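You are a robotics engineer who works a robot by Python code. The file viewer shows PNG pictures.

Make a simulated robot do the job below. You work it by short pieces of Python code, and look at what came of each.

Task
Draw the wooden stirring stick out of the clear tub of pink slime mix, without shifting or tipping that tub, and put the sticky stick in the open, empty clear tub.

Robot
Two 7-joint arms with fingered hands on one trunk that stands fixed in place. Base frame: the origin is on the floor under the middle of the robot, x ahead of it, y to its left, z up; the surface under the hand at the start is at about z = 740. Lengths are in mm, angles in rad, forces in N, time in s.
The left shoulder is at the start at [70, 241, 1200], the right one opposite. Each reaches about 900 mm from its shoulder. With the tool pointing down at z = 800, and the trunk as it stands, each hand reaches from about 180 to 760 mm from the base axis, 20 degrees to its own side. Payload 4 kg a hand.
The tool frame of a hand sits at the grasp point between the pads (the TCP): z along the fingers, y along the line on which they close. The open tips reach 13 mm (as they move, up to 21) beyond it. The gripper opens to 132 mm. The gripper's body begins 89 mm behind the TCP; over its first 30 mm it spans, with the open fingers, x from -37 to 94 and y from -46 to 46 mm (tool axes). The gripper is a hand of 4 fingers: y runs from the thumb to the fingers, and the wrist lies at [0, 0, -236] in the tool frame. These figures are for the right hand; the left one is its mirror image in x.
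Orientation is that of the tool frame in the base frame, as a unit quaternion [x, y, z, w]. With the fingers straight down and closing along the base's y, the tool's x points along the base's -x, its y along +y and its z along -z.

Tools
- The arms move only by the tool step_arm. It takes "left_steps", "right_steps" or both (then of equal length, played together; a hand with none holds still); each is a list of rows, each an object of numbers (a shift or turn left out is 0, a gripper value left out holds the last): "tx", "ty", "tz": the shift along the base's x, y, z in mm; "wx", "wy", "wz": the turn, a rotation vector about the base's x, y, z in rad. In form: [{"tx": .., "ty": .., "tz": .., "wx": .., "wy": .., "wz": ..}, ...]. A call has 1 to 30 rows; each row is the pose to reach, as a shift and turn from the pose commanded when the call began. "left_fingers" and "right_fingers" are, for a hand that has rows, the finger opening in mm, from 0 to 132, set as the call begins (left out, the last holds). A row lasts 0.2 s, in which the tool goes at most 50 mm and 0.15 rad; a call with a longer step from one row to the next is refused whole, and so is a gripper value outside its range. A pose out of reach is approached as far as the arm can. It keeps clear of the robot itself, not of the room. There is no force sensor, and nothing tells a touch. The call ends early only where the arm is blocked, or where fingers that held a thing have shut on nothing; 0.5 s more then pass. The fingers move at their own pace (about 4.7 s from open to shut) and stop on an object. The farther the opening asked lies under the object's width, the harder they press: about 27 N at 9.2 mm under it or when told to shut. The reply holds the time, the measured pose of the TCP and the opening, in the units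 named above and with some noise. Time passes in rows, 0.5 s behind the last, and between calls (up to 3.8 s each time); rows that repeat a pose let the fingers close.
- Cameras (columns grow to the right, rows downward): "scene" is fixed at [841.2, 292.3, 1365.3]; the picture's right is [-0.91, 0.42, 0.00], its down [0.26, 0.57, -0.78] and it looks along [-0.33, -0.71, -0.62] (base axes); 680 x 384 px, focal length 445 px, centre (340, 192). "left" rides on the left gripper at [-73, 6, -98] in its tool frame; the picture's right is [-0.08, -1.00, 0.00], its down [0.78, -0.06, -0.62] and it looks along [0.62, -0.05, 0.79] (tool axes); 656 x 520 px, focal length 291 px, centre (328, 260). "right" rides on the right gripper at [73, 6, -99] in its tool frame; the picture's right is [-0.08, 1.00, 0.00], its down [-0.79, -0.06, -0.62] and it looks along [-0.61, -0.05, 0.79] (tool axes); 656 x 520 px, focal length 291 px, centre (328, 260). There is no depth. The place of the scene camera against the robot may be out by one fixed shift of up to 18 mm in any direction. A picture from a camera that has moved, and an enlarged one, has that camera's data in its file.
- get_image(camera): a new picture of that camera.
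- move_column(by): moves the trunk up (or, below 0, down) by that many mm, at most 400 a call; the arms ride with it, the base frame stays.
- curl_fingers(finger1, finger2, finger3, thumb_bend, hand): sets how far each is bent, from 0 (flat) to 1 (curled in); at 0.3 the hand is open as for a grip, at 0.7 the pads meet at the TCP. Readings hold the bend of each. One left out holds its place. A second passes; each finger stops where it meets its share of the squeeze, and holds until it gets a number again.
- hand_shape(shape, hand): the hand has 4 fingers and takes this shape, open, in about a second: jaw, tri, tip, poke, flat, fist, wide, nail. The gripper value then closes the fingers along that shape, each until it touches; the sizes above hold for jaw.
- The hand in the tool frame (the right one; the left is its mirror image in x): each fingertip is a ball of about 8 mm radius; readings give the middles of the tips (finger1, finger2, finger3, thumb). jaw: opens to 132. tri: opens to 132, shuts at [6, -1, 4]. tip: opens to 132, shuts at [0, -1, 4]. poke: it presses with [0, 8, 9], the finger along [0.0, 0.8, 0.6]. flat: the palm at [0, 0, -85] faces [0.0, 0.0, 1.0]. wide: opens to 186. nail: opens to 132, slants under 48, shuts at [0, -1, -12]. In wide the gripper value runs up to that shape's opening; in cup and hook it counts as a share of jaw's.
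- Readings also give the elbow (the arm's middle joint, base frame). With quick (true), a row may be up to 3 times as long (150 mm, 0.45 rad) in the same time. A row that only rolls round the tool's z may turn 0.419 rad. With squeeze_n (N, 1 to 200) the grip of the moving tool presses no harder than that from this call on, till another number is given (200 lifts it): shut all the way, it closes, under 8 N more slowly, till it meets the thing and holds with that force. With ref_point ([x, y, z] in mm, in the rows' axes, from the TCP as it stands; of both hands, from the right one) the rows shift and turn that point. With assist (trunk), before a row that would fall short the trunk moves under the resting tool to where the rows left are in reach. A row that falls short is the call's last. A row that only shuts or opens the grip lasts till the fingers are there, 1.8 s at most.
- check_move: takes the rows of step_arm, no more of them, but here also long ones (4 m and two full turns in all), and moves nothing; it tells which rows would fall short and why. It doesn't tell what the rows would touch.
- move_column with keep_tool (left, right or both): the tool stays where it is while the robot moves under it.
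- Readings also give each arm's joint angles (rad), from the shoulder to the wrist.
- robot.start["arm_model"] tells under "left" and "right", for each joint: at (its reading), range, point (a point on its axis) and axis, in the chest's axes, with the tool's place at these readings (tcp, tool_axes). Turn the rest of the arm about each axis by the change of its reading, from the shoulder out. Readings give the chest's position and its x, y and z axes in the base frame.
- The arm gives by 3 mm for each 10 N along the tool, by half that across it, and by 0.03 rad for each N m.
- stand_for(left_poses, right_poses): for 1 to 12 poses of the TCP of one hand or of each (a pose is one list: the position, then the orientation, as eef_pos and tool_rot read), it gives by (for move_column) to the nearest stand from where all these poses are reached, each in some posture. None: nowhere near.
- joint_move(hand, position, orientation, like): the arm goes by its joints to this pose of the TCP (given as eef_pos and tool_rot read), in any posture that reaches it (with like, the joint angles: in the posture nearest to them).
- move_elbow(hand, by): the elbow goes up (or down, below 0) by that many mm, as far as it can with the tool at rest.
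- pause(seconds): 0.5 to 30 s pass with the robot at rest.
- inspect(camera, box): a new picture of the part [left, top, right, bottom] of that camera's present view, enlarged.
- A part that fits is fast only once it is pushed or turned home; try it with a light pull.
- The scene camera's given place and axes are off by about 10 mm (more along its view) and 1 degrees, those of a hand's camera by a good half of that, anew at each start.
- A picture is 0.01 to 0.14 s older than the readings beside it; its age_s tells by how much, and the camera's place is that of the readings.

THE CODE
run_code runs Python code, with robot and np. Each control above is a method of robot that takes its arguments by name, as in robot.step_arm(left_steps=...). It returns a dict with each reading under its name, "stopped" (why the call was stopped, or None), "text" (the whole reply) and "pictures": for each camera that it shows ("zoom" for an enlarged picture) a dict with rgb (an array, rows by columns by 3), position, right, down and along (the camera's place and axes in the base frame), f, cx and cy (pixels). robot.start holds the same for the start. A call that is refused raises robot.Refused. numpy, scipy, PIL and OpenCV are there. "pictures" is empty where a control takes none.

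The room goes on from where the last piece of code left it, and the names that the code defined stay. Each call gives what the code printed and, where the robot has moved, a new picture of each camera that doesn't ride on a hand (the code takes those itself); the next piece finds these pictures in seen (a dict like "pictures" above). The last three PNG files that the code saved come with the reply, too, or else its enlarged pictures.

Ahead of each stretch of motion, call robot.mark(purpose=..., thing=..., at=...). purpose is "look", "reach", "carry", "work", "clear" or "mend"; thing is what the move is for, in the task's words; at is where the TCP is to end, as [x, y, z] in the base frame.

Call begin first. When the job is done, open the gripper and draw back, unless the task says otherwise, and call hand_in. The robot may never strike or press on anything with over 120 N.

Request:
begin()

```text
The code runs in /workdir/runs/start0.
time_s: 0.0
left_eef_pos: [458.8, -23.2, 1055.0]
left_tool_rot: [0.0, 1.0, 0.0, 0.001]
left_width: 131.7
left_shape: jaw
left_bend: [0.3, 0.3, 0.3, 0.3]
left_fingertips: [[-23.1, 73.5, 4.8], [0.5, 74.1, 4.5], [22.7, 74.4, 4.7], [-0.3, -75.6, 3.6]]
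left_joint angles: [2.211, 0.166, 1.183, 1.709, 2.11, 1.258, -0.223]
left_elbow: [367.2, 271.9, 1372.7]
right_eef_pos: [424.0, -406.5, 1075.1]
right_tool_rot: [0.001, 1.0, -0.001, 0.0]
right_width: 131.8
right_shape: jaw
right_bend: [0.3, 0.3, 0.3, 0.3]
right_fingertips: [[22.9, 73.5, 5.0], [0.1, 73.8, 4.8], [-23.0, 74.6, 5.1], [0.6, -74.6, 4.0]]
right_joint angles: [2.595, -0.291, -0.833, 2.005, -2.377, 1.014, 0.457]
right_elbow: [283.3, -162.6, 1458.0]
trunk travel left (down, up): [-213.0, 138.0]
chest position: [49.3, -0.3, 1201.9]
chest axes: [[0.9971, 0.0002, -0.0764], [-0.0002, 1.0, 0.0], [0.0764, 0.0, 0.9971]]
at 0 s; pictures: scene
```

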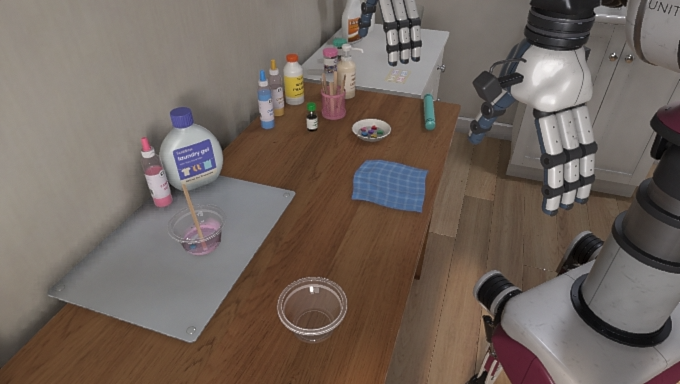

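```python
from PIL import Image
print(robot.start.keys())
print(robot.start['arm_model'])
def save(p,name):
    Image.fromarray(p['rgb']).save(name)
P={}
for c in ['left','right']:
    r=robot.get_image(camera=c)
    p=r['pictures'][c]; P[c]=p
    save(p,c+'0.png'); print({k:v for k,v in p.items() if k!='rgb'})
r=robot.inspect(camera='scene',box=[140,160,260,270])
p=r['pictures']['zoom'];P['z1']=p
print({k:v for k,v in p.items() if k!='rgb'},p['rgb'].shape)
save(p,'z1.png')
print({k:v for k,v in robot.start['pictures']['scene'].items() if k!='rgb'})
```

```text
dict_keys(['stopped', 'text', 'time_s', 'left_eef_pos', 'left_tool_rot', 'left_width', 'left_shape', 'left_bend', 'left_fingertips', 'left_joint angles', 'left_elbow', 'right_eef_pos', 'right_tool_rot', 'right_width', 'right_shape', 'right_bend', 'right_fingertips', 'right_joint angles', 'right_elbow', 'trunk travel left (down, up)', 'chest position', 'chest axes', 'pictures', 'arm_model'])
{'left': {'at': [2.21151, 0.16616, 1.18403, 1.70955, 2.1101, 1.25768, -0.22393], 'range': [[-1.15192, 2.96706], [-0.40143, 2.56563], [-2.56563, 2.56563], [0.03491, 2.51327], [-2.86234, 2.86234], [-2.00713, 2.00713], [-3.00197, 3.00197]], 'point': [[20.0, 170.2, 0.0], [20.0, 241.2, 0.0], [101.4, 258.2, 60.7], [301.9, 270.1, 195.9], [351.1, 177.2, 183.4], [401.9, -22.5, 120.8], [406.1, -22.6, 66.0]], 'axis': [[0.0, -1.0, 0.0], [-0.5978, 0.0, 0.8016], [-0.7906, -0.1653, -0.5896], [0.5036, 0.3721, -0.7797], [-0.2356, 0.9274, 0.2904], [0.9718, 0.2232, 0.0755], [-0.0775, 0.0002, 0.997]], 'slides': [False, False, False, False, False, False, False], 'tcp': [420.2, -22.6, -114.8], 'tool_axes': [[-0.997, -0.0012, -0.0775], [-0.0012, 1.0, -0.0003], [0.0775, -0.0002, -0.997]]}, 'right': {'at': [2.59496, -0.29147, -0.83182, 2.00521, -2.37714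, 1.01491, 0.45693], 'range': [[-1.15192, 2.96706], [-0.40143, 2.56563], [-2.56563, 2.56563], [0.03491, 2.51327], [-2.86234, 2.86234], [-2.00713, 2.00713], [-3.00197, 3.00197]], 'point': [[20.0, -170.2, 0.0], [20.0, -241.2, 0.0], [71.3, -211.6, 84.2], [211.8, -164.1, 275.7], [276.1, -242.6, 245.7], [365.0, -407.0, 138.5], [369.1, -407.1, 83.7]], 'axis': [[0.0, -1.0, 0.0], [0.8542, 0.0, -0.5199], [0.4979, 0.2874, 0.8182], [0.5308, 0.6451, -0.5496], [0.4125, -0.7632, -0.4973], [0.8955, 0.4398, 0.0679], [0.0759, -0.0007, -0.9971]], 'slides': [False, False, False, False, False, False, False], 'tcp': [382.9, -407.2, -97.1], 'tool_axes': [[-0.9971, 0.0016, -0.0759], [0.0016, 1.0, -0.0005], [0.0759, -0.0007, -0.9971]]}}
{'position': array([ 533.4,  -17.1, 1152.7]), 'right': array([ 7.900e-02, -9.969e-01,  3.000e-04]), 'down': array([-0.7863, -0.0622,  0.6148]), 'along': array([-0.6128, -0.0488, -0.7887]), 'f': 291.4, 'cx': 328.0, 'cy': 260.0, 'age_s': 0.112}
{'position': array([ 351.9, -402. , 1174.7]), 'right': array([ 0.0774,  0.997 , -0.0027]), 'down': array([ 0.7854, -0.0592,  0.6162]), 'along': array([ 0.6141, -0.0499, -0.7876]), 'f': 291.4, 'cx': 328.0, 'cy': 260.0, 'age_s': 0.104}
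{'position': array([ 841.2,  292.3, 1365.3]), 'right': array([-0.9065,  0.4222,  0.    ]), 'down': array([ 0.2639,  0.5665, -0.7806]), 'along': array([-0.3296, -0.7076, -0.625 ]), 'f': 1552.0, 'cx': 828.7, 'cy': 111.7, 'age_s': 0.124} (384, 680, 3)
{'position': array([ 841.2,  292.3, 1365.3]), 'right': array([-0.9065,  0.4222,  0.    ]), 'down': array([ 0.2639,  0.5665, -0.7806]), 'along': array([-0.3296, -0.7076, -0.625 ]), 'f': 444.6, 'cx': 340.0, 'cy': 192.0, 'age_s': 0.124}
at 0 s; pictures: left0.png, right0.png, z1.png
```

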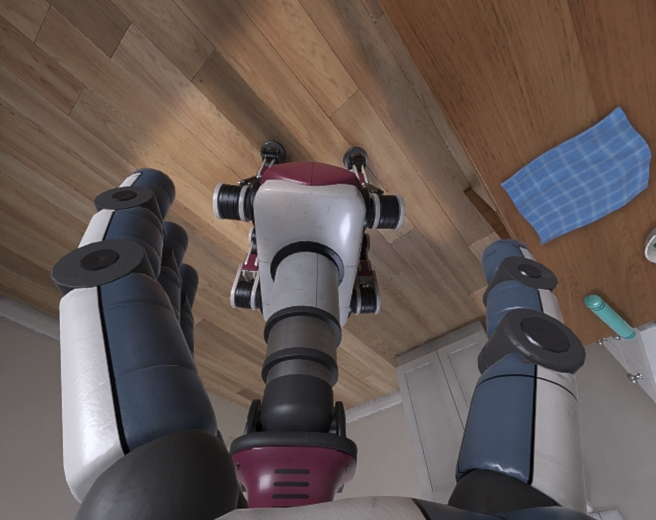

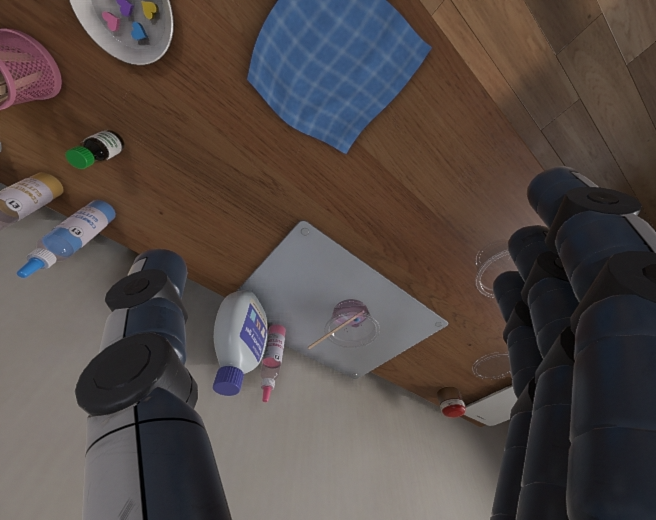

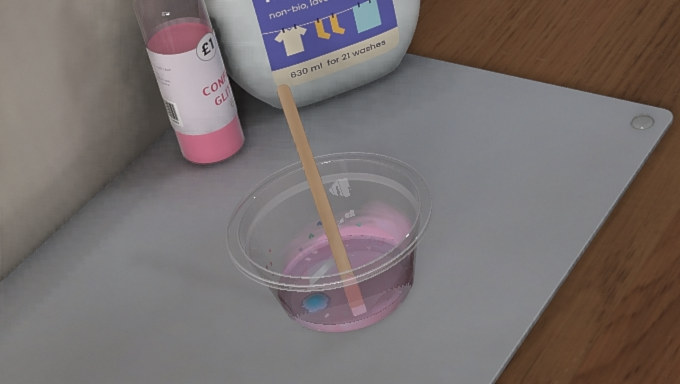

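```python
def zoom(cam,box,name):
    r=robot.inspect(camera=cam,box=box)
    p=r['pictures']['zoom'];P[name]=p
    save(p,name+'.png')
    print(name,{k:v for k,v in p.items() if k!='rgb'},p['rgb'].shape)
    return p
zoom('right',[290,280,400,367],'r1')
zoom('right',[420,225,656,440],'r2')
zoom('scene',[130,178,274,259],'s1')
```

```text
r1 {'position': array([ 351.9, -402. , 1174.7]), 'right': array([ 0.0774,  0.997 , -0.0027]), 'down': array([ 0.7854, -0.0592,  0.6162]), 'along': array([ 0.6141, -0.0499, -0.7876]), 'f': 1737.5, 'cx': 226.6, 'cy': -118.7, 'age_s': 0.104} (520, 656, 3)
r2 {'position': array([ 351.9, -402. , 1174.7]), 'right': array([ 0.0774,  0.997 , -0.0027]), 'down': array([ 0.7854, -0.0592,  0.6162]), 'along': array([ 0.6141, -0.0499, -0.7876]), 'f': 704.7, 'cx': -137.3, 'cy': 84.7, 'age_s': 0.104} (520, 656, 3)
s1 {'position': array([ 841.2,  292.3, 1365.3]), 'right': array([-0.9065,  0.4222,  0.    ]), 'down': array([ 0.2639,  0.5665, -0.7806]), 'along': array([-0.3296, -0.7076, -0.625 ]), 'f': 2099.4, 'cx': 991.7, 'cy': 66.9, 'age_s': 0.124} (384, 680, 3)
at 0 s; pictures: r1.png, r2.png, s1.png
```

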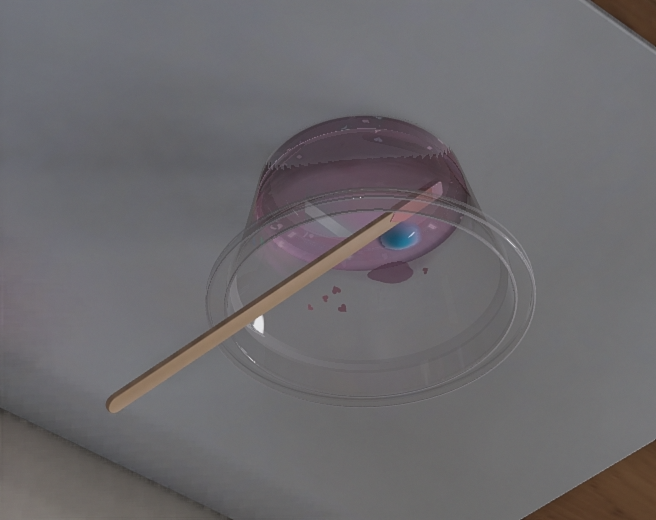

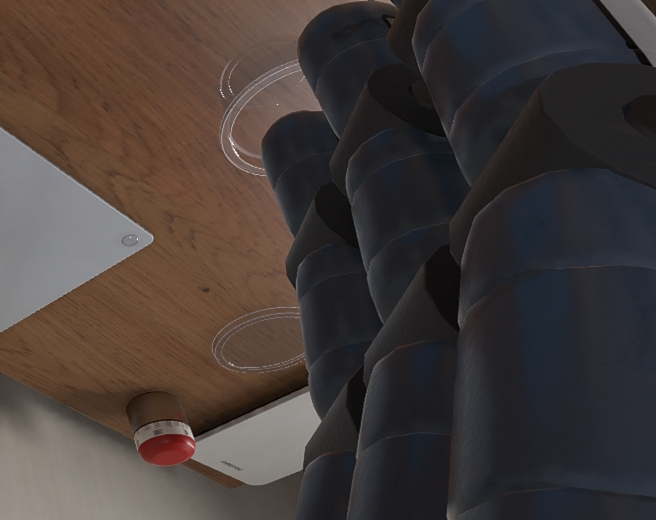

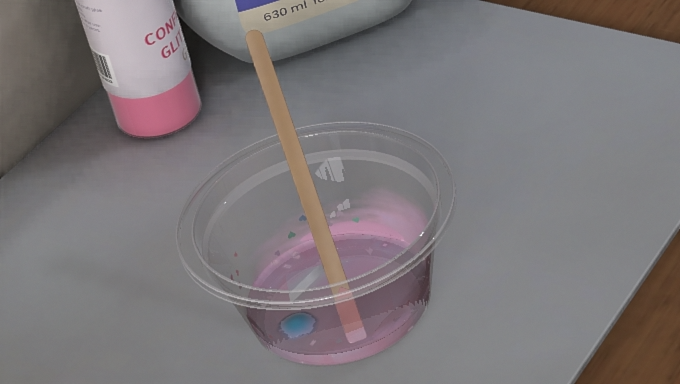

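```python
P['scene']=robot.start['pictures']['scene']
def ray(p,u,v):
    d=np.array(p['along'])+(u-p['cx'])/p['f']*np.array(p['right'])+(v-p['cy'])/p['f']*np.array(p['down'])
    return np.array(p['position'],float),d/np.linalg.norm(d)
def onz(p,u,v,z):
    o,d=ray(p,u,v); return o+d*(z-o[2])/d[2]
def tri(*obs):
    A=np.zeros((3,3));b=np.zeros(3);R=[]
    for p,u,v in obs:
        o,d=ray(p,u,v);M=np.eye(3)-np.outer(d,d);A+=M;b+=M@o;R.append((o,M))
    x=np.linalg.solve(A,b)
    return x,[round(float(np.linalg.norm(M@(x-o))),1) for o,M in R]
def proj(p,X):
    d=np.array(X,float)-p['position']
    z=d@p['along'];return np.array([p['cx']+p['f']*(d@p['right'])/z,p['cy']+p['f']*(d@p['down'])/z])
np.set_printoptions(precision=3,suppress=True)
print('top',tri((P['s1'],254,32),(P['r1'],109,407)))
print('bot',tri((P['s1'],357,341),(P['r1'],441,188)))
print('mat corner knob A',tri((P['z1'],642,122),(P['right'],304,231)))
print('mat corner knob B',tri((P['scene'],191.5,330),(P['r2'],130,240)))
print('glue tip',tri((P['scene'],144.5,139),(P['right'],265,402)))
print('gel cap',tri((P['scene'],180,112),(P['right'],226,388)))
print('cloth corner',tri((P['scene'],352,200),(P['right'],347,153),(P['left'],619,106)))
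print('cloth corner',tri((P['scene'],422,211),(P['right'],432,48),(P['left'],501,183)))
print('green cap',tri((P['scene'],311,105),(P['right'],77,159)))
print('slime rim centre',tri((P['s1'],316,213),(P['r1'],371,297)))
zoom('scene',[250,270,390,349],'s2')
zoom('scene',[100,95,320,220],'s3')
zoom('right',[200,270,400,429],'r3')
```

```text
top (array([ 830.178, -475.682,  828.836]), [6.1, 6.1])
bot (array([ 825.806, -360.186,  747.465]), [4.6, 4.6])
mat corner knob A (array([ 623.658, -465.536,  735.089]), [2.7, 2.7])
mat corner knob B (array([ 883.517, -193.062,  745.223]), [4.4, 4.4])
glue tip (array([ 876.723, -556.273,  905.271]), [8.9, 8.9])
gel cap (array([ 795.91 , -602.199,  921.954]), [6.9, 6.9])
cloth corner (array([ 493.367, -387.409,  737.906]), [5.2, 1.6, 6.1])
cloth corner (array([ 378.989, -282.39 ,  743.012]), [2.8, 3.3, 3.1])
green cap (array([ 453.376, -734.045,  796.188]), [4.0, 4.0])
slime rim centre (array([ 826.82 , -388.717,  794.326]), [3.9, 3.9])
s2 {'position': array([ 841.2,  292.3, 1365.3]), 'right': array([-0.906,  0.422,  0.   ]), 'down': array([ 0.264,  0.567, -0.781]), 'along': array([-0.33 , -0.708, -0.625]), 'f': 2159.4, 'cx': 437.1, 'cy': -378.7, 'age_s': 0.124} (384, 680, 3)
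s3 {'position': array([ 841.2,  292.3, 1365.3]), 'right': array([-0.906,  0.422,  0.   ]), 'down': array([ 0.264,  0.567, -0.781]), 'along': array([-0.33 , -0.708, -0.625]), 'f': 1365.8, 'cx': 739.4, 'cy': 298.0, 'age_s': 0.124} (384, 680, 3)
r3 {'position': array([ 351.9, -402. , 1174.7]), 'right': array([ 0.077,  0.997, -0.003]), 'down': array([ 0.785, -0.059,  0.616]), 'along': array([ 0.614, -0.05 , -0.788]), 'f': 952.9, 'cx': 419.6, 'cy': -32.7, 'age_s': 0.104} (520, 656, 3)
at 0 s; pictures: s2.png, s3.png, r3.png
```

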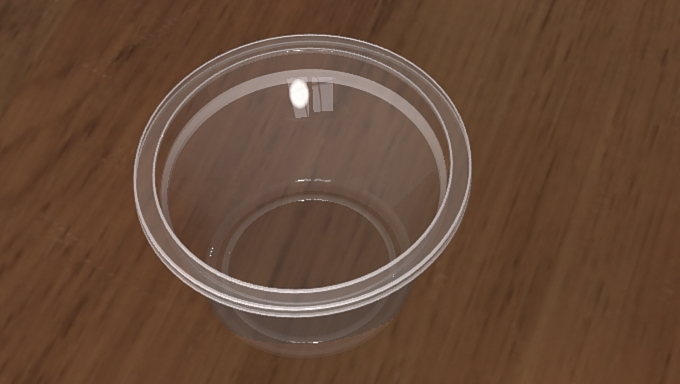

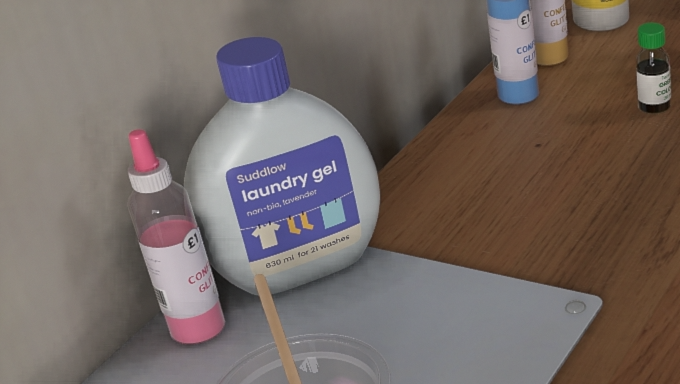

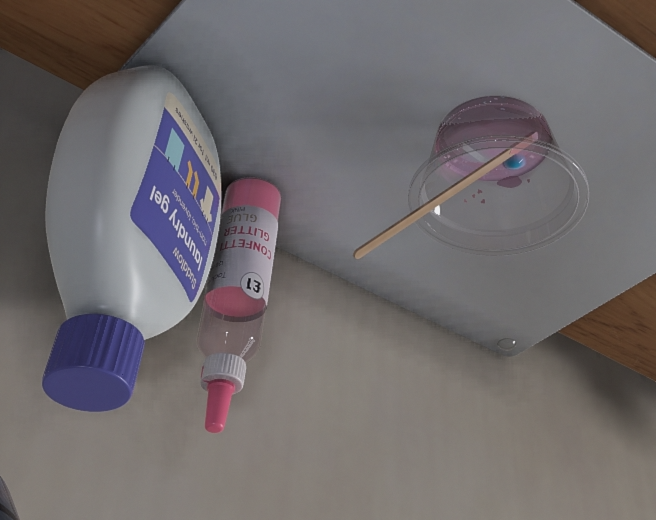

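```python
from scipy.spatial.transform import Rotation as Rot
from PIL import ImageDraw
S=robot.start
def tips(r,h):
    R=Rot.from_quat(r[h+'_tool_rot']);return R.apply(np.array(r[h+'_fingertips']))+np.array(r[h+'_eef_pos'])
def over(p,pts,name,rad=None,col=(255,255,0)):
    im=Image.fromarray(p['rgb']);d=ImageDraw.Draw(im)
    for X in pts:
        u,v=proj(p,X); r=2 if rad is None else rad*p['f']/((np.array(X)-p['position'])@p['along'])
        d.ellipse([u-r,v-r,u+r,v+r],outline=col)
    im.save(name)
p=zoom('scene',[440,110,640,223],'s4');over(p,tips(S,'left'),'s4.png',8)
p=zoom('scene',[330,0,470,79],'s5');over(p,tips(S,'right'),'s5.png',8)
over(P['right'],tips(S,'right'),'r0o.png',8)
```

```text
s4 {'position': array([ 841.2,  292.3, 1365.3]), 'right': array([-0.906,  0.422,  0.   ]), 'down': array([ 0.264,  0.567, -0.781]), 'along': array([-0.33 , -0.708, -0.625]), 'f': 1510.8, 'cx': -339.6, 'cy': 278.7, 'age_s': 0.124} (384, 680, 3)
s5 {'position': array([ 841.2,  292.3, 1365.3]), 'right': array([-0.906,  0.422,  0.   ]), 'down': array([ 0.264,  0.567, -0.781]), 'along': array([-0.33 , -0.708, -0.625]), 'f': 2159.4, 'cx': 48.6, 'cy': 932.6, 'age_s': 0.124} (384, 680, 3)
at 0 s; pictures: s4.png, s5.png, r0o.png
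```

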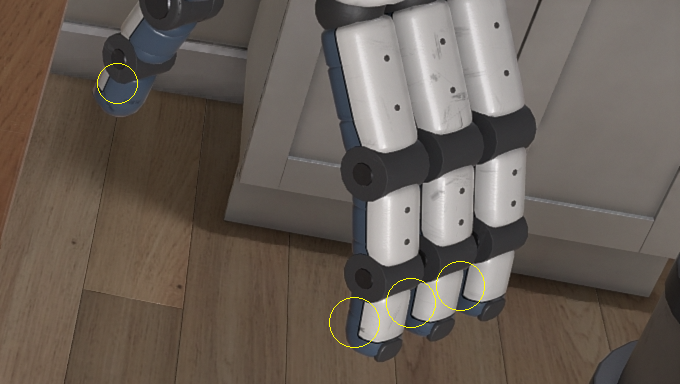

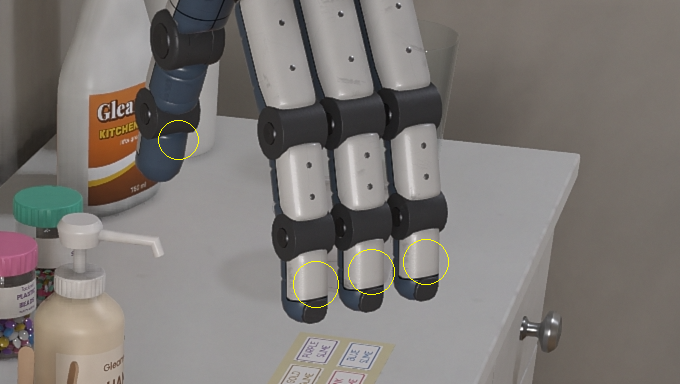

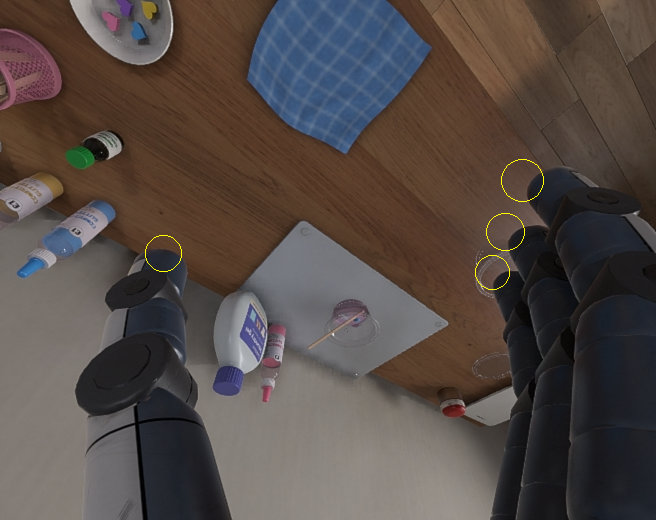

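```python
over(P['left'],tips(S,'left'),'l0o.png',8)
p=zoom('right',[460,150,660,309],'r4');
Image.fromarray((255*(p['rgb']/255.)**0.6).astype(np.uint8)).save('r4.png')
p=zoom('right',[90,230,220,333],'r5');
Image.fromarray((255*(p['rgb']/255.)**0.6).astype(np.uint8)).save('r5.png')
```

```text
Traceback (most recent call last):
  File "code5", line 3, in <module>
    p=zoom('right',[460,150,660,309],'r4');
  File "code2", line 3, in zoom
    r=robot.inspect(camera=cam,box=box)
Refused: 660 is not a number from 0 to 656
at 0 s; pictures: l0o.png
```

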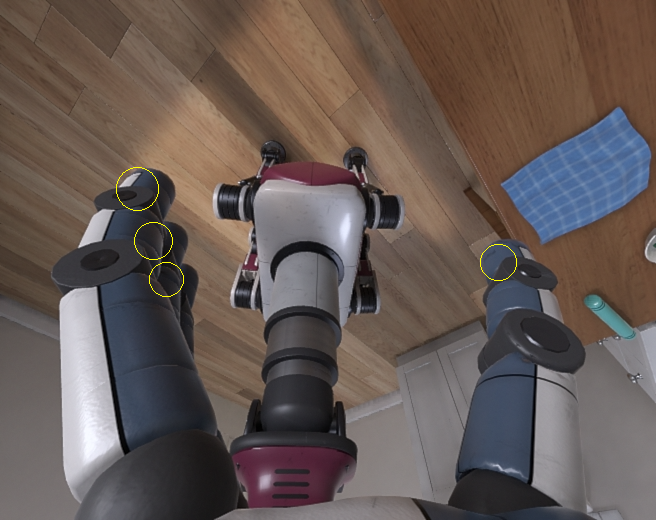

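```python
def bright(p,name,g=0.6):
    Image.fromarray((255*(p['rgb']/255.)**g).astype(np.uint8)).save(name)
bright(zoom('right',[456,150,656,309],'r4'),'r4.png')
bright(zoom('right',[90,230,220,333],'r5'),'r5.png')
bright(zoom('right',[0,0,227,180],'r6'),'r6.png',0.8)
```

```text
r4 {'position': array([ 351.9, -402. , 1174.7]), 'right': array([ 0.077,  0.997, -0.003]), 'down': array([ 0.785, -0.059,  0.616]), 'along': array([ 0.614, -0.05 , -0.788]), 'f': 952.9, 'cx': -416.7, 'cy': 359.7, 'age_s': 0.104} (520, 656, 3)
r5 {'position': array([ 351.9, -402. , 1174.7]), 'right': array([ 0.077,  0.997, -0.003]), 'down': array([ 0.785, -0.059,  0.616]), 'along': array([ 0.614, -0.05 , -0.788]), 'f': 1470.2, 'cx': 1201.0, 'cy': 151.5, 'age_s': 0.104} (520, 656, 3)
r6 {'position': array([ 351.9, -402. , 1174.7]), 'right': array([ 0.077,  0.997, -0.003]), 'down': array([ 0.785, -0.059,  0.616]), 'along': array([ 0.614, -0.05 , -0.788]), 'f': 841.7, 'cx': 947.6, 'cy': 751.1, 'age_s': 0.104} (520, 656, 3)
at 0 s; pictures: r4.png, r5.png, r6.png
```

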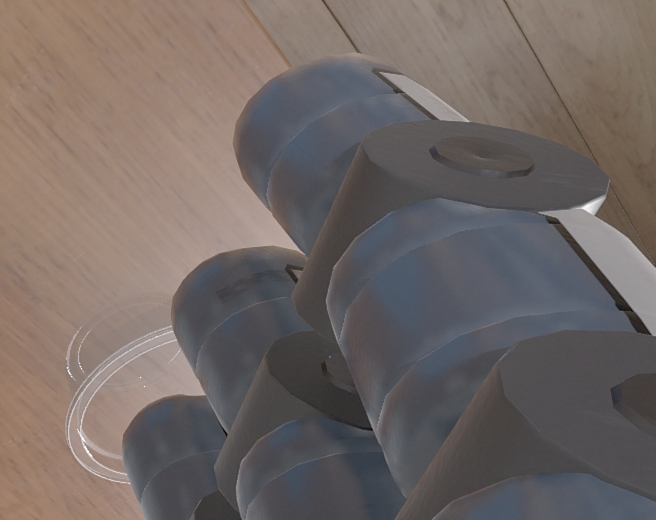

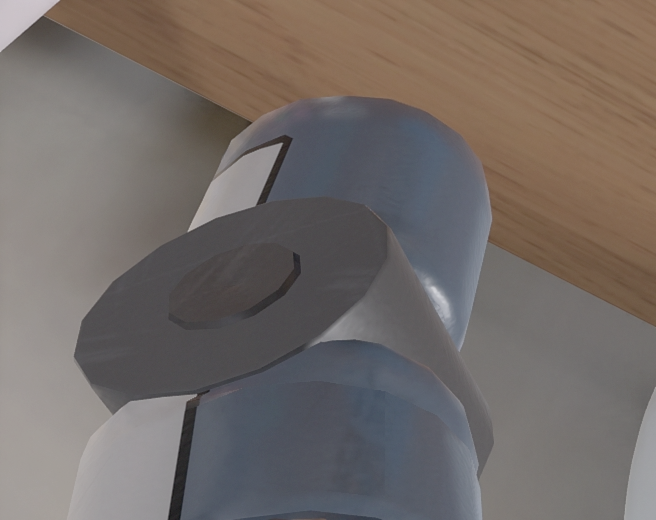

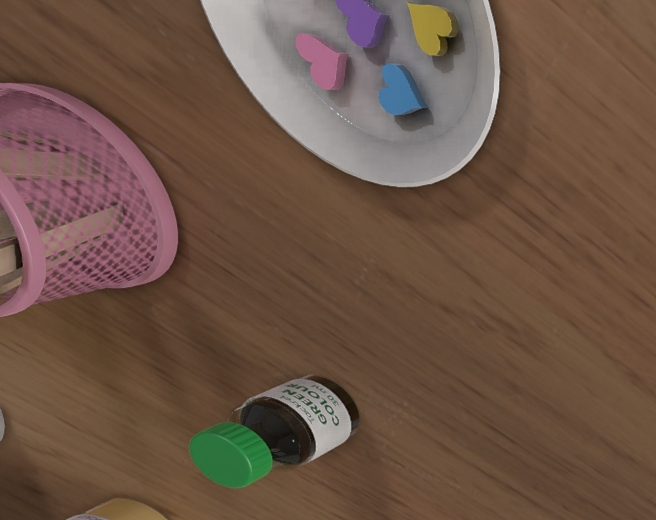

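```python
zoom('scene',[240,55,410,151],'s6')
zoom('scene',[40,255,210,351],'s7')
zoom('scene',[270,135,440,231],'s8')
```

```text
s6 {'position': array([ 841.2,  292.3, 1365.3]), 'right': array([-0.906,  0.422,  0.   ]), 'down': array([ 0.264,  0.567, -0.781]), 'along': array([-0.33 , -0.708, -0.625]), 'f': 1778.3, 'cx': 400.0, 'cy': 548.0, 'age_s': 0.124} (384, 680, 3)
s7 {'position': array([ 841.2,  292.3, 1365.3]), 'right': array([-0.906,  0.422,  0.   ]), 'down': array([ 0.264,  0.567, -0.781]), 'along': array([-0.33 , -0.708, -0.625]), 'f': 1778.3, 'cx': 1200.0, 'cy': -252.0, 'age_s': 0.124} (384, 680, 3)
s8 {'position': array([ 841.2,  292.3, 1365.3]), 'right': array([-0.906,  0.422,  0.   ]), 'down': array([ 0.264,  0.567, -0.781]), 'along': array([-0.33 , -0.708, -0.625]), 'f': 1778.3, 'cx': 280.0, 'cy': 228.0, 'age_s': 0.124} (384, 680, 3)
at 0 s; pictures: s6.png, s7.png, s8.png
```

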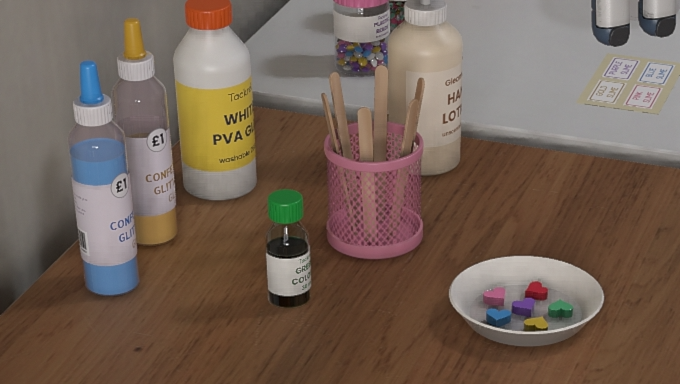

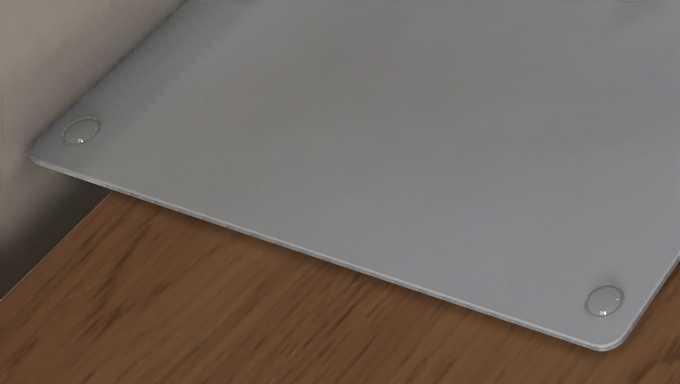

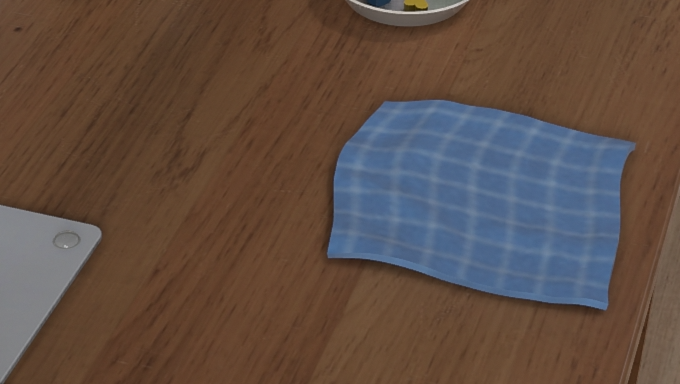

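```python
zoom('right',[230,0,445,170],'r7')
zoom('right',[250,215,465,385],'r8')
zoom('left',[456,95,656,254],'l1')
```

```text
r7 {'position': array([ 351.9, -402. , 1174.7]), 'right': array([ 0.077,  0.997, -0.003]), 'down': array([ 0.785, -0.059,  0.616]), 'along': array([ 0.614, -0.05 , -0.788]), 'f': 889.0, 'cx': 299.0, 'cy': 793.3, 'age_s': 0.104} (520, 656, 3)
r8 {'position': array([ 351.9, -402. , 1174.7]), 'right': array([ 0.077,  0.997, -0.003]), 'down': array([ 0.785, -0.059,  0.616]), 'along': array([ 0.614, -0.05 , -0.788]), 'f': 889.0, 'cx': 238.0, 'cy': 138.0, 'age_s': 0.104} (520, 656, 3)
l1 {'position': array([ 533.4,  -17.1, 1152.7]), 'right': array([ 0.079, -0.997,  0.   ]), 'down': array([-0.786, -0.062,  0.615]), 'along': array([-0.613, -0.049, -0.789]), 'f': 952.9, 'cx': -416.7, 'cy': 539.6, 'age_s': 0.112} (520, 656, 3)
at 0 s; pictures: r7.png, r8.png, l1.png
```

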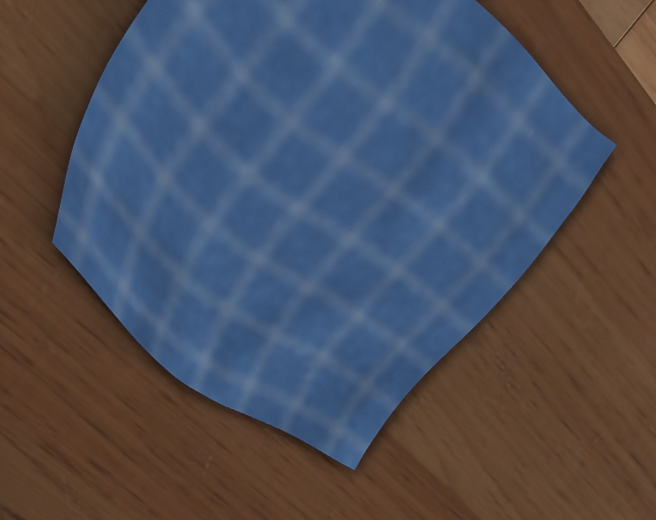

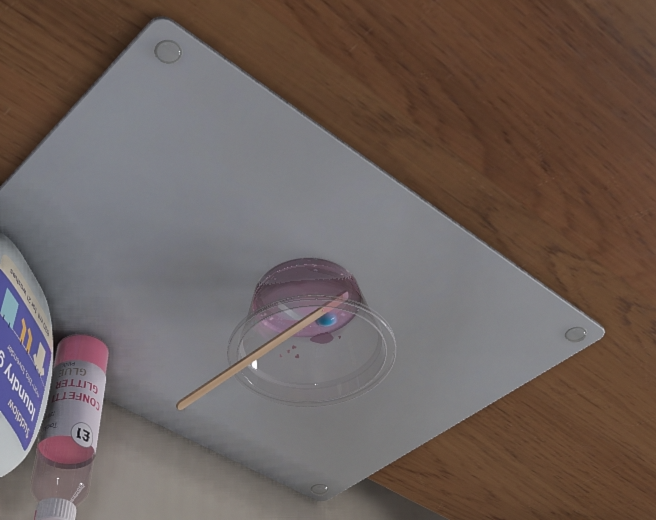

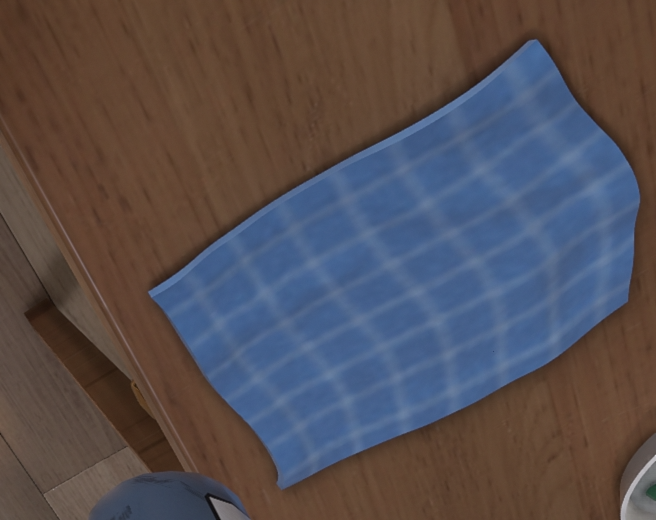

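```python
from scipy.optimize import least_squares
def camof(n): return {'s':'scene','z':'scene','r':'right','l':'left'}[n[0]]
CAL={c:np.zeros(6) for c in ['scene','right','left']}
def C(n,cal=None):
    p=P[n];c=(cal or CAL)[camof(n)]
    A=np.array([p['right'],p['down'],p['along']]).T
    B=A@Rot.from_rotvec(c[3:]).as_matrix()
    q=dict(p);q['position']=np.array(p['position'])+A@c[:3];q['right'],q['down'],q['along']=B.T
    return q
OBS={
'kA':[('z1',642,122),('r8',168,51)],
'kB':[('s7',604,301),('r8',575.5,334)],
'kC':[('s7',82,131),('r8',319.5,490)],
'c1':[('s8',328,256),('r7',355,469),('l1',533,41)],
'c2':[('s8',607,308),('r7',616,145),('l1',151,293)],
'c3':[('s8',385,101),('r7',53,241),('l1',627,301)],
'c4':[('s8',636,144),('l1',281,488)],
'green':[('s6',286,197),('r6',221,460)],
'hblue':[('s6',498,314),('r6',400,92)],
'hpink':[('s6',495,294),('r6',321,63)],
'hyel':[('s6',536,322),('r6',432,28)],
'top':[('s1',254,31),('r1',109,408)],
'bot':[('s1',357,341),('r1',441,188)],
'glue':[('s3',138,133),('r3',214,427)],
'gel':[('s3',250,52),('r3',88,383)],
}
tl,tr=tips(S,'left'),tips(S,'right')
KN=[('s4',120,95,tl[3]),('s4',375,336,tl[0]),('s4',431,315,tl[1]),('s4',481,297,tl[2]),
('s5',159,160,tr[3]),('s5',305,300,tr[2]),('s5',362,289,tr[1]),('s5',416,279,tr[0]),
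('r4',325,125,tr[0]),('r4',248,305,tr[1]),('r4',188,449,tr[2]),('r5',365,195,tr[3]),
('left',148,190,tl[0]),('left',164,240,tl[1]),('left',178,280,tl[2]),('left',507,258,tl[3])]
def perp(p,u,v,X):
    d=np.array(X)-p['position'];z=d@p['along']
    return (proj(p,X)-[u,v])*z/p['f']
def bundle(extra=None):
    names=list(OBS)
    X0=[tri(*[(C(n),u,v) for n,u,v in OBS[k]])[0] for k in names]
    cams=list(CAL)
    def un(x): return {c:x[6*i:6*i+6] for i,c in enumerate(cams)},dict(zip(names,x[18:].reshape(-1,3)))
    def f(x):
        cal,X=un(x);r=[];cc={}
        def G(n):
            if n not in cc: cc[n]=C(n,cal)
            return cc[n]
        for k in names:
            for n,u,v in OBS[k]: r+=list(perp(G(n),u,v,X[k])/0.8)
        for n,u,v,Y in KN: r+=list(perp(G(n),u,v,Y)/2.0)
        for c in cams:
            r+=list(cal[c][:3]/(13 if c=='scene' else 5));r+=list(cal[c][3:]/(0.015 if c=='scene' else 0.009))
        r+=[(X['kA'][2]-X['kB'][2])/0.7,(X['kA'][2]-X['kC'][2])/0.7,(X['kA'][2]-743)/5]
        if extra: r+=extra(G,X)
        return np.array(r)
    s=least_squares(f,np.r_[np.concatenate([CAL[c] for c in cams]),np.ravel(X0)],x_scale='jac')
    cal,X=un(s.x);CAL.update(cal)
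    print('cost',s.cost,len(s.fun),len(s.x))
    for c in cams: print(c,CAL[c])
    for k in names: print(k,X[k],[np.linalg.norm(perp(C(n),u,v,X[k])).round(1) for n,u,v in OBS[k]])
    print([ (n,perp(C(n),u,v,Y).round(1)) for n,u,v,Y in KN])
    return X
X=bundle()
print(np.linalg.norm(X['top']-X['bot']),np.linalg.norm(X['kA']-X['kB']),np.linalg.norm(X['kC']-X['kB']))
def circfit(obs,x0):
    def f(x):
        return [np.linalg.norm(onz(C(n),u,v,x[2])[:2]-x[:2])-x[3] for n,u,v in obs]
    s=least_squares(f,x0);return s.x,np.abs(s.fun).max()
rim1=[('s1',u,v) for u,v in [(177,235),(196,185),(250,143),(345,121),(420,140),(455,190),(430,248),(380,285),(285,309),(215,293)]]+[('r1',u,v) for u,v in [(206,300),(230,245),(360,188),(480,213),(536,295),(500,367),(380,406),(270,385)]]
print('slime rim',circfit(rim1,[827,-389,795,58]))
rim2=[('s2',u,v) for u,v in [(134,180),(160,105),(230,51),(315,34),(400,52),(455,110),(471,170),(440,255),(180,272)]]+[('r4',u,v) for u,v in [(65,425),(80,385),(120,348),(168,326),(80,463),(125,483)]]
print('empty rim',circfit(rim2,[680,-120,810,58]))
```

```text
cost 10.745776731544517 119 63
scene [-6.86  -0.66  13.546  0.012  0.013  0.011]
right [-4.231 -5.368  9.253  0.005 -0.002  0.003]
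left [-5.127  0.837 -1.585 -0.001  0.007  0.008]
kA [ 611.888 -467.322  745.795] [np.float64(0.2), np.float64(0.1)]
kB [ 871.815 -206.69   745.65 ] [np.float64(0.1), np.float64(0.2)]
kC [1060.449 -394.557  745.92 ] [np.float64(0.2), np.float64(0.3)]
c1 [ 487.491 -392.02   745.321] [np.float64(0.1), np.float64(0.7), np.float64(0.6)]
c2 [ 374.884 -288.35   745.319] [np.float64(0.1), np.float64(0.5), np.float64(0.6)]
c3 [ 387.97  -509.313  746.839] [np.float64(0.3), np.float64(0.2), np.float64(0.2)]
c4 [ 276.29  -403.801  747.397] [np.float64(0.0), np.float64(0.0)]
green [ 444.838 -712.914  818.881] [np.float64(0.7), np.float64(0.7)]
hblue [ 333.594 -618.844  750.613] [np.float64(0.3), np.float64(0.3)]
hpink [ 322.434 -644.704  749.899] [np.float64(0.2), np.float64(0.2)]
hyel [ 316.488 -597.617  751.343] [np.float64(0.3), np.float64(0.3)]
top [ 814.23  -481.492  832.768] [np.float64(0.3), np.float64(0.3)]
bot [ 811.419 -369.658  751.318] [np.float64(0.1), np.float64(0.1)]
glue [ 859.406 -560.662  906.343] [np.float64(0.0), np.float64(0.0)]
gel [ 778.178 -601.873  924.541] [np.float64(0.8), np.float64(0.7)]
[('s4', array([0.8, 0.1])), ('s4', array([-0.4,  0. ])), ('s4', array([-0.4,  0.2])), ('s4', array([-0.5,  0.3])), ('s5', array([ 1. , -0.7])), ('s5', array([0. , 0.5])), ('s5', array([-0.4, -0.1])), ('s5', array([-0.3, -0.3])), ('r4', array([-0.6,  0.5])), ('r4', array([-0. ,  0.5])), ('r4', array([ 0.7, -0.1])), ('r5', array([-0.3, -0.4])), ('left', array([ 0.8, -0.6])), ('left', array([0.4, 0.1])), ('left', array([-0.5, -0.6])), ('left', array([-1.1,  0.5]))]
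138.37942655532692 368.0908944722881 266.2279606373177
slime rim (array([ 811.905, -397.166,  799.791,   54.631]), np.float64(1.6669208706345984))
empty rim (array([ 690.131, -132.846,  795.414,   54.415]), np.float64(1.2932840699129784))
at 0 s; pictures: none, as the robot has not moved
```

```python
p=zoom('scene',[160,176,220,210],'s9')
p=zoom('right',[300,322,340,354],'r9')
p=zoom('scene',[172,222,232,256],'s10')
s=(X['top']-X['bot']);s/=np.linalg.norm(s)
w=np.cross([0,0,1],s);w/=np.linalg.norm(w);n=np.cross(s,w);print(s,w,n)
def frame(a,roll=0,s=s,w=w,n=n):
    a=np.radians(a);Rr=Rot.from_rotvec(s*np.radians(roll));w2=Rr.apply(w);n2=Rr.apply(n)
    z=np.cos(a)*w2-np.sin(a)*s;y=n2;x=np.cross(y,z)
    return Rot.from_matrix(np.array([x,y,z]).T)
G=X['top']-15*s
for a in [-15,0,15,30,45]:
  for roll in [0,-20]:
    R=frame(a,roll)
    r=robot.stand_for(right_poses=[list(map(float,np.r_[G,R.as_quat()]))])
    print(a,roll,R.as_matrix()[:,2],r['text'])
```

```text
s9 {'position': array([ 841.2,  292.3, 1365.3]), 'right': array([-0.906,  0.422,  0.   ]), 'down': array([ 0.264,  0.567, -0.781]), 'along': array([-0.33 , -0.708, -0.625]), 'f': 5021.2, 'cx': 2034.1, 'cy': 180.7, 'age_s': 0.124} (384, 680, 3)
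r9 {'position': array([ 351.9, -402. , 1174.7]), 'right': array([ 0.077,  0.997, -0.003]), 'down': array([ 0.785, -0.059,  0.616]), 'along': array([ 0.614, -0.05 , -0.788]), 'f': 4661.7, 'cx': 456.0, 'cy': -988.0, 'age_s': 0.104} (520, 656, 3)
s10 {'position': array([ 841.2,  292.3, 1365.3]), 'right': array([-0.906,  0.422,  0.   ]), 'down': array([ 0.264,  0.567, -0.781]), 'along': array([-0.33 , -0.708, -0.625]), 'f': 5021.2, 'cx': 1898.6, 'cy': -338.8, 'age_s': 0.124} (384, 680, 3)
[ 0.02  -0.808  0.589] [ 1.     0.025 -0.   ] [-0.015  0.588  0.808]
-15 0 [ 0.971 -0.185  0.152] by: -200.0
-15 -20 [ 0.918 -0.381 -0.115] by: -200.0
0 0 [1.    0.025 0.   ] by: -200.0
0 -20 [ 0.944 -0.178 -0.276] by: -200.0
15 0 [ 0.96   0.233 -0.152] by: -200.0
15 -20 [ 0.907  0.038 -0.419] by: -200.0
30 0 [ 0.856  0.426 -0.294] by: -200.0
30 -20 [ 0.808  0.25  -0.534] by: -200.0
45 0 [ 0.693  0.589 -0.416] by: -200.0
45 -20 [ 0.653  0.446 -0.612] by: -200.0
at 0 s; pictures: scene, s9.png, r9.png, s10.png
```

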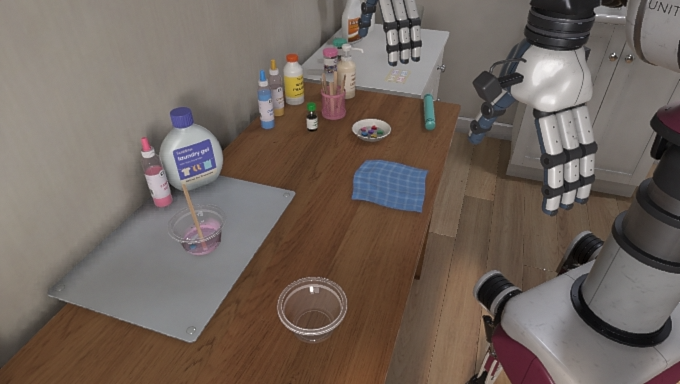

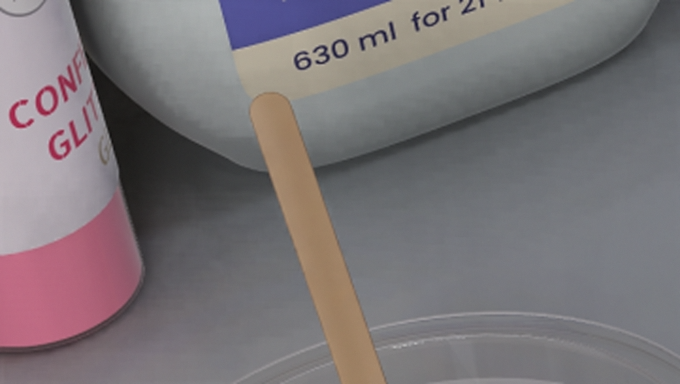

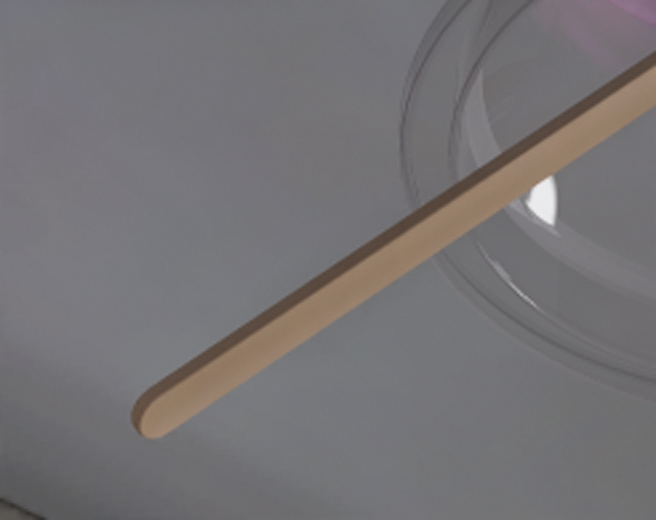

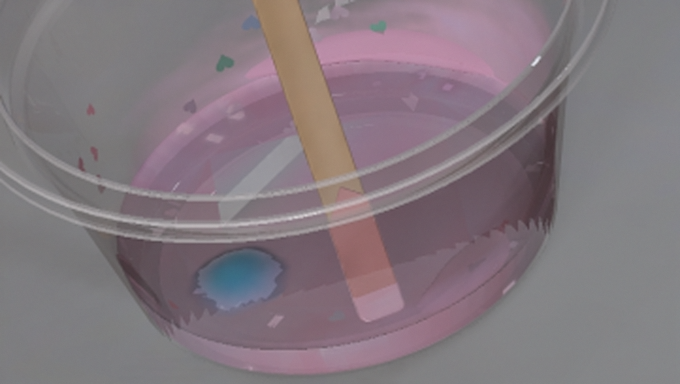

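```python
for nm,a,b in [('labelTL',(227,170),(193,299)),('labelTR',(339,136),(132,215)),('labelBR',(358,222),(164,107)),('gluebase',(197,330),(256,195))]:
    print(nm,tri((C('s3'),*a),(C('r3'),*b)))
print('edge',onz(C('scene'),461,104,740),onz(C('scene'),388,384,740))
def rows_to(p0,R0,poses):
    out=[]
    for p,R in poses:
        d=np.array(p)-p0;wv=(R*R0.inv()).as_rotvec()
        out.append(dict(zip(['tx','ty','tz','wx','wy','wz'],map(float,np.r_[d,wv]))))
    return out
p0=np.array(S['right_eef_pos']);R0=Rot.from_quat(S['right_tool_rot'])
Rg=frame(15)
print((Rg*R0.inv()).as_rotvec(),(Rg*R0.inv()).magnitude())
print(robot.check_move(right_steps=rows_to(p0,R0,[(G-70*Rg.as_matrix()[:,2],Rg),(G,Rg)]))['text'])
E=np.array([690.1,-132.8,795.4]);T=np.array([811.9,-397.2,799.8])
def pose(p,R): return list(map(float,np.r_[p,R.as_quat()]))
for yaw in [0,-20,20]:
    Ry=Rot.from_euler('z',yaw,degrees=True)
    Gp=E+Ry.apply(G-T)
    print(yaw,robot.stand_for(right_poses=[pose(G,Rg),pose(G+[0,0,85],Rg),pose(Gp,Ry*Rg),pose(Gp+[0,0,85],Ry*Rg)])['text'])
```

```text
labelTL (array([ 812.842, -571.531,  858.242]), [1.0, 1.0])
labelTR (array([ 735.21 , -584.393,  858.53 ]), [0.4, 0.4])
labelBR (array([ 734.341, -584.095,  784.701]), [0.2, 0.2])
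gluebase (array([ 861.454, -560.119,  746.057]), [0.4, 0.4])
edge [ -20.235 -660.339  740.   ] [632.851   6.287 740.   ]
[ 0.814 -1.195 -0.59 ] 1.5615193218735874
right hand would fall short: row 2 (row 2: the arm is stretched; short by 25.0 mm and 0.0 rad; the last pose is in reach with the trunk moved by -100.0 mm; with assist the robot looks for a place from which the rows are in reach)
right fingertips at the last pose, as now bent (base frame): [[811.0, -408.0, 870.0], [818.0, -425.0, 883.0], [824.0, -443.0, 896.0], [819.0, -513.0, 763.0]]
0 by: -200.0
-20 by: -100.0
20 by: -200.0
at 0 s; pictures: scene
```

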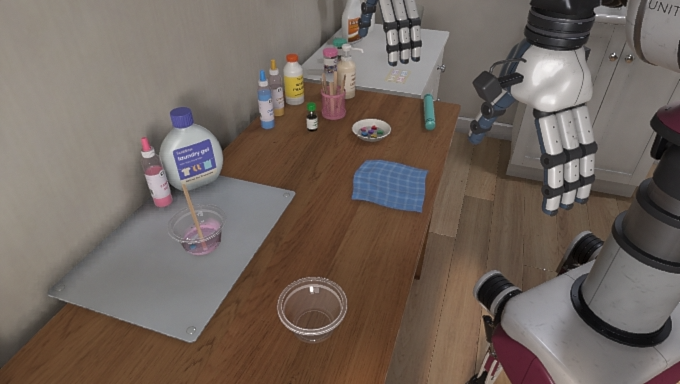

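```python
M=S['arm_model']['right']
def fk(q):
    R=np.eye(3);t=np.zeros(3);pts=[];axs=[]
    for i in range(7):
        p=np.array(M['point'][i]);a=np.array(M['axis'][i]);a=a/np.linalg.norm(a)
        pts.append(R@p+t);axs.append(R@a)
        Ri=Rot.from_rotvec(a*(q[i]-M['at'][i])).as_matrix()
        t=t+R@(p-Ri@p);R=R@Ri
    return R@np.array(M['tcp'])+t,R@np.array(M['tool_axes']).T,np.array(pts),np.array(axs)
def sim(q,path,cp,cA):
    q=np.array(q,float);out=[]
    for p,R in path:
        pc=cA.T@(p-cp);Rc=cA.T@R.as_matrix()
        for it in range(60):
            t,Rt,pts,axs=fk(q)
            e=np.r_[(pc-t)/300,Rot.from_matrix(Rc@Rt.T).as_rotvec()]
            if np.linalg.norm(e)<1e-4:break
            J=np.vstack([np.cross(axs,t-pts).T/300,axs.T])
            q+=0.5*J.T@np.linalg.solve(J@J.T+1e-4*np.eye(6),e)
        out.append((q.copy(),cA@pts[3]+cp,np.linalg.norm(e)))
    return out
def seg(a,b,N):
    return [(a[0]+(b[0]-a[0])*t,Rot.from_rotvec((b[1]*a[1].inv()).as_rotvec()*t)*a[1]) for t in np.arange(1,N+1)/N]
cA=np.array(S['chest axes']).T
for dz in [-150]:
  for a in [15,22]:
    Rg=frame(a);zg=Rg.as_matrix()[:,2]
    cp=np.array(S['chest position'])+[0,0,dz]
    Ry=Rot.from_euler('z',10,degrees=True);Gp=E+Ry.apply(G-T)
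    K=[(p0+[0,0,dz],R0),(G-70*zg,Rg),(G,Rg),(G+[0,0,85],Rg),(Gp+[0,0,85],Ry*Rg),(Gp,Ry*Rg)]
    path=[]
    for i,N in enumerate([12,2,2,4,2]): path+=seg(K[i],K[i+1],N)
    print(dz,a)
    for (q,el,e),(p,R) in zip(sim(M['at'],path,cp,cA),path): print(p.round(),q.round(2),el.round(),round(e,3))
```

```text
-150 15
[ 451. -413.  918.] [ 2.59 -0.2  -0.81  1.97 -2.29  0.98  0.44] [ 285. -194. 1315.] 0.0
[ 478. -420.  910.] [ 2.59 -0.11 -0.78  1.93 -2.2   0.94  0.42] [ 288. -225. 1316.] 0.0
[ 505. -426.  902.] [ 2.59 -0.01 -0.74  1.9  -2.1   0.89  0.38] [ 289. -257. 1315.] 0.0
[ 532. -433.  895.] [ 2.58  0.09 -0.7   1.86 -2.    0.85  0.33] [ 290. -290. 1310.] 0.0
[ 558. -440.  887.] [ 2.57  0.19 -0.64  1.82 -1.89  0.81  0.26] [ 290. -324. 1302.] 0.0
[ 585. -446.  880.] [ 2.55  0.29 -0.58  1.78 -1.78  0.78  0.18] [ 290. -357. 1288.] 0.0
[ 612. -453.  872.] [ 2.51  0.4  -0.51  1.73 -1.66  0.75  0.09] [ 291. -388. 1270.] 0.0
[ 639. -459.  865.] [ 2.46  0.49 -0.43  1.67 -1.54  0.75 -0.  ] [ 294. -415. 1246.] 0.0
[ 666. -466.  857.] [ 2.38  0.57 -0.34  1.59 -1.43  0.77 -0.09] [ 299. -436. 1218.] 0.0
[ 693. -473.  850.] [ 2.28  0.64 -0.24  1.5  -1.32  0.81 -0.15] [ 307. -451. 1186.] 0.0
[ 720. -479.  842.] [ 2.15  0.68 -0.12  1.39 -1.22  0.87 -0.19] [ 317. -459. 1151.] 0.0
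[ 747. -486.  835.] [ 1.99  0.69 -0.01  1.26 -1.13  0.93 -0.2 ] [ 329. -459. 1112.] 0.0
[ 780. -478.  829.] [ 1.9   0.63  0.04  1.1  -1.12  0.88 -0.11] [ 347. -442. 1090.] 0.0
[ 814. -469.  824.] [ 1.79  0.56  0.08  0.91 -1.13  0.83 -0.  ] [ 362. -423. 1061.] 0.0
[ 814. -469.  866.] [ 1.92  0.57  0.04  1.   -1.16  0.8   0.  ] [ 356. -427. 1098.] 0.0
[ 814. -469.  909.] [ 2.03  0.58  0.01  1.07 -1.2   0.77  0.03] [ 347. -428. 1131.] 0.0
[ 787. -403.  908.] [ 2.16  0.56  0.03  1.35 -1.05  0.79 -0.23] [ 339. -423. 1166.] 0.0
[ 759. -336.  907.] [ 2.23  0.52  0.05  1.57 -0.91  0.84 -0.42] [ 336. -409. 1189.] 0.0
[ 732. -270.  906.] [ 2.27  0.45  0.08  1.74 -0.78  0.9  -0.57] [ 340. -388. 1206.] 0.0
[ 705. -204.  905.] [ 2.28  0.36  0.13  1.88 -0.66  0.98 -0.68] [ 347. -360. 1217.] 0.0
[ 705. -204.  862.] [ 2.17  0.36  0.14  1.83 -0.66  1.04 -0.7 ] [ 365. -358. 1184.] 0.0
[ 705. -204.  820.] [ 2.05  0.35  0.16  1.76 -0.67  1.09 -0.71] [ 380. -354. 1148.] 0.0
-150 22
[ 451. -414.  918.] [ 2.59 -0.2  -0.81  1.96 -2.3   0.99  0.45] [ 287. -195. 1314.] 0.0
[ 478. -421.  911.] [ 2.58 -0.11 -0.78  1.91 -2.22  0.96  0.43] [ 291. -226. 1314.] 0.0
[ 505. -428.  904.] [ 2.57 -0.01 -0.75  1.87 -2.13  0.93  0.4 ] [ 294. -258. 1311.] 0.0
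[ 533. -435.  897.] [ 2.56  0.08 -0.71  1.82 -2.05  0.91  0.37] [ 296. -290. 1305.] 0.0
[ 560. -442.  889.] [ 2.54  0.18 -0.67  1.76 -1.96  0.88  0.33] [ 298. -321. 1296.] 0.0
[ 587. -449.  882.] [ 2.51  0.27 -0.61  1.71 -1.87  0.86  0.28] [ 299. -351. 1282.] 0.0
[ 614. -456.  875.] [ 2.47  0.37 -0.55  1.65 -1.78  0.84  0.23] [ 301. -380. 1264.] 0.0
[ 641. -464.  868.] [ 2.42  0.46 -0.47  1.58 -1.69  0.83  0.17] [ 304. -405. 1242.] 0.0
[ 668. -471.  861.] [ 2.35  0.54 -0.38  1.49 -1.6   0.84  0.12] [ 308. -427. 1215.] 0.0
[ 695. -478.  854.] [ 2.25  0.6  -0.29  1.4  -1.51  0.86  0.08] [ 314. -443. 1185.] 0.0
[ 722. -485.  847.] [ 2.13  0.65 -0.18  1.28 -1.42  0.89  0.05] [ 322. -453. 1150.] 0.0
[ 750. -492.  839.] [ 1.99  0.67 -0.06  1.14 -1.34  0.93  0.05] [ 332. -456. 1111.] 0.0
[ 782. -481.  832.] [ 1.88  0.61 -0.02  0.98 -1.33  0.9   0.14] [ 350. -439. 1086.] 0.0
[ 814. -469.  824.] [ 1.76  0.55  0.01  0.78 -1.33  0.86  0.26] [ 364. -420. 1053.] 0.0
[ 814. -469.  866.] [ 1.89  0.55 -0.03  0.88 -1.36  0.84  0.27] [ 360. -423. 1091.] 0.0
[ 814. -469.  909.] [ 2.01  0.55 -0.07  0.94 -1.4   0.82  0.31] [ 353. -422. 1124.] 0.0
[ 787. -403.  908.] [ 2.15  0.54 -0.03  1.26 -1.29  0.79  0.04] [ 342. -418. 1166.] 0.0
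[ 759. -336.  907.] [ 2.24  0.51  0.    1.5  -1.15  0.79 -0.19] [ 335. -408. 1193.] 0.0
[ 732. -270.  906.] [ 2.29  0.45  0.04  1.68 -1.    0.82 -0.37] [ 336. -389. 1212.] 0.0
[ 705. -204.  905.] [ 2.32  0.37  0.09  1.83 -0.85  0.87 -0.51] [ 340. -362. 1226.] 0.0
[ 705. -204.  862.] [ 2.2   0.36  0.1   1.79 -0.84  0.93 -0.55] [ 359. -361. 1194.] 0.0
[ 705. -204.  820.] [ 2.08  0.36  0.12  1.72 -0.84  0.98 -0.57] [ 375. -358. 1159.] 0.0
at 0 s; pictures: none, as the robot has not moved
```

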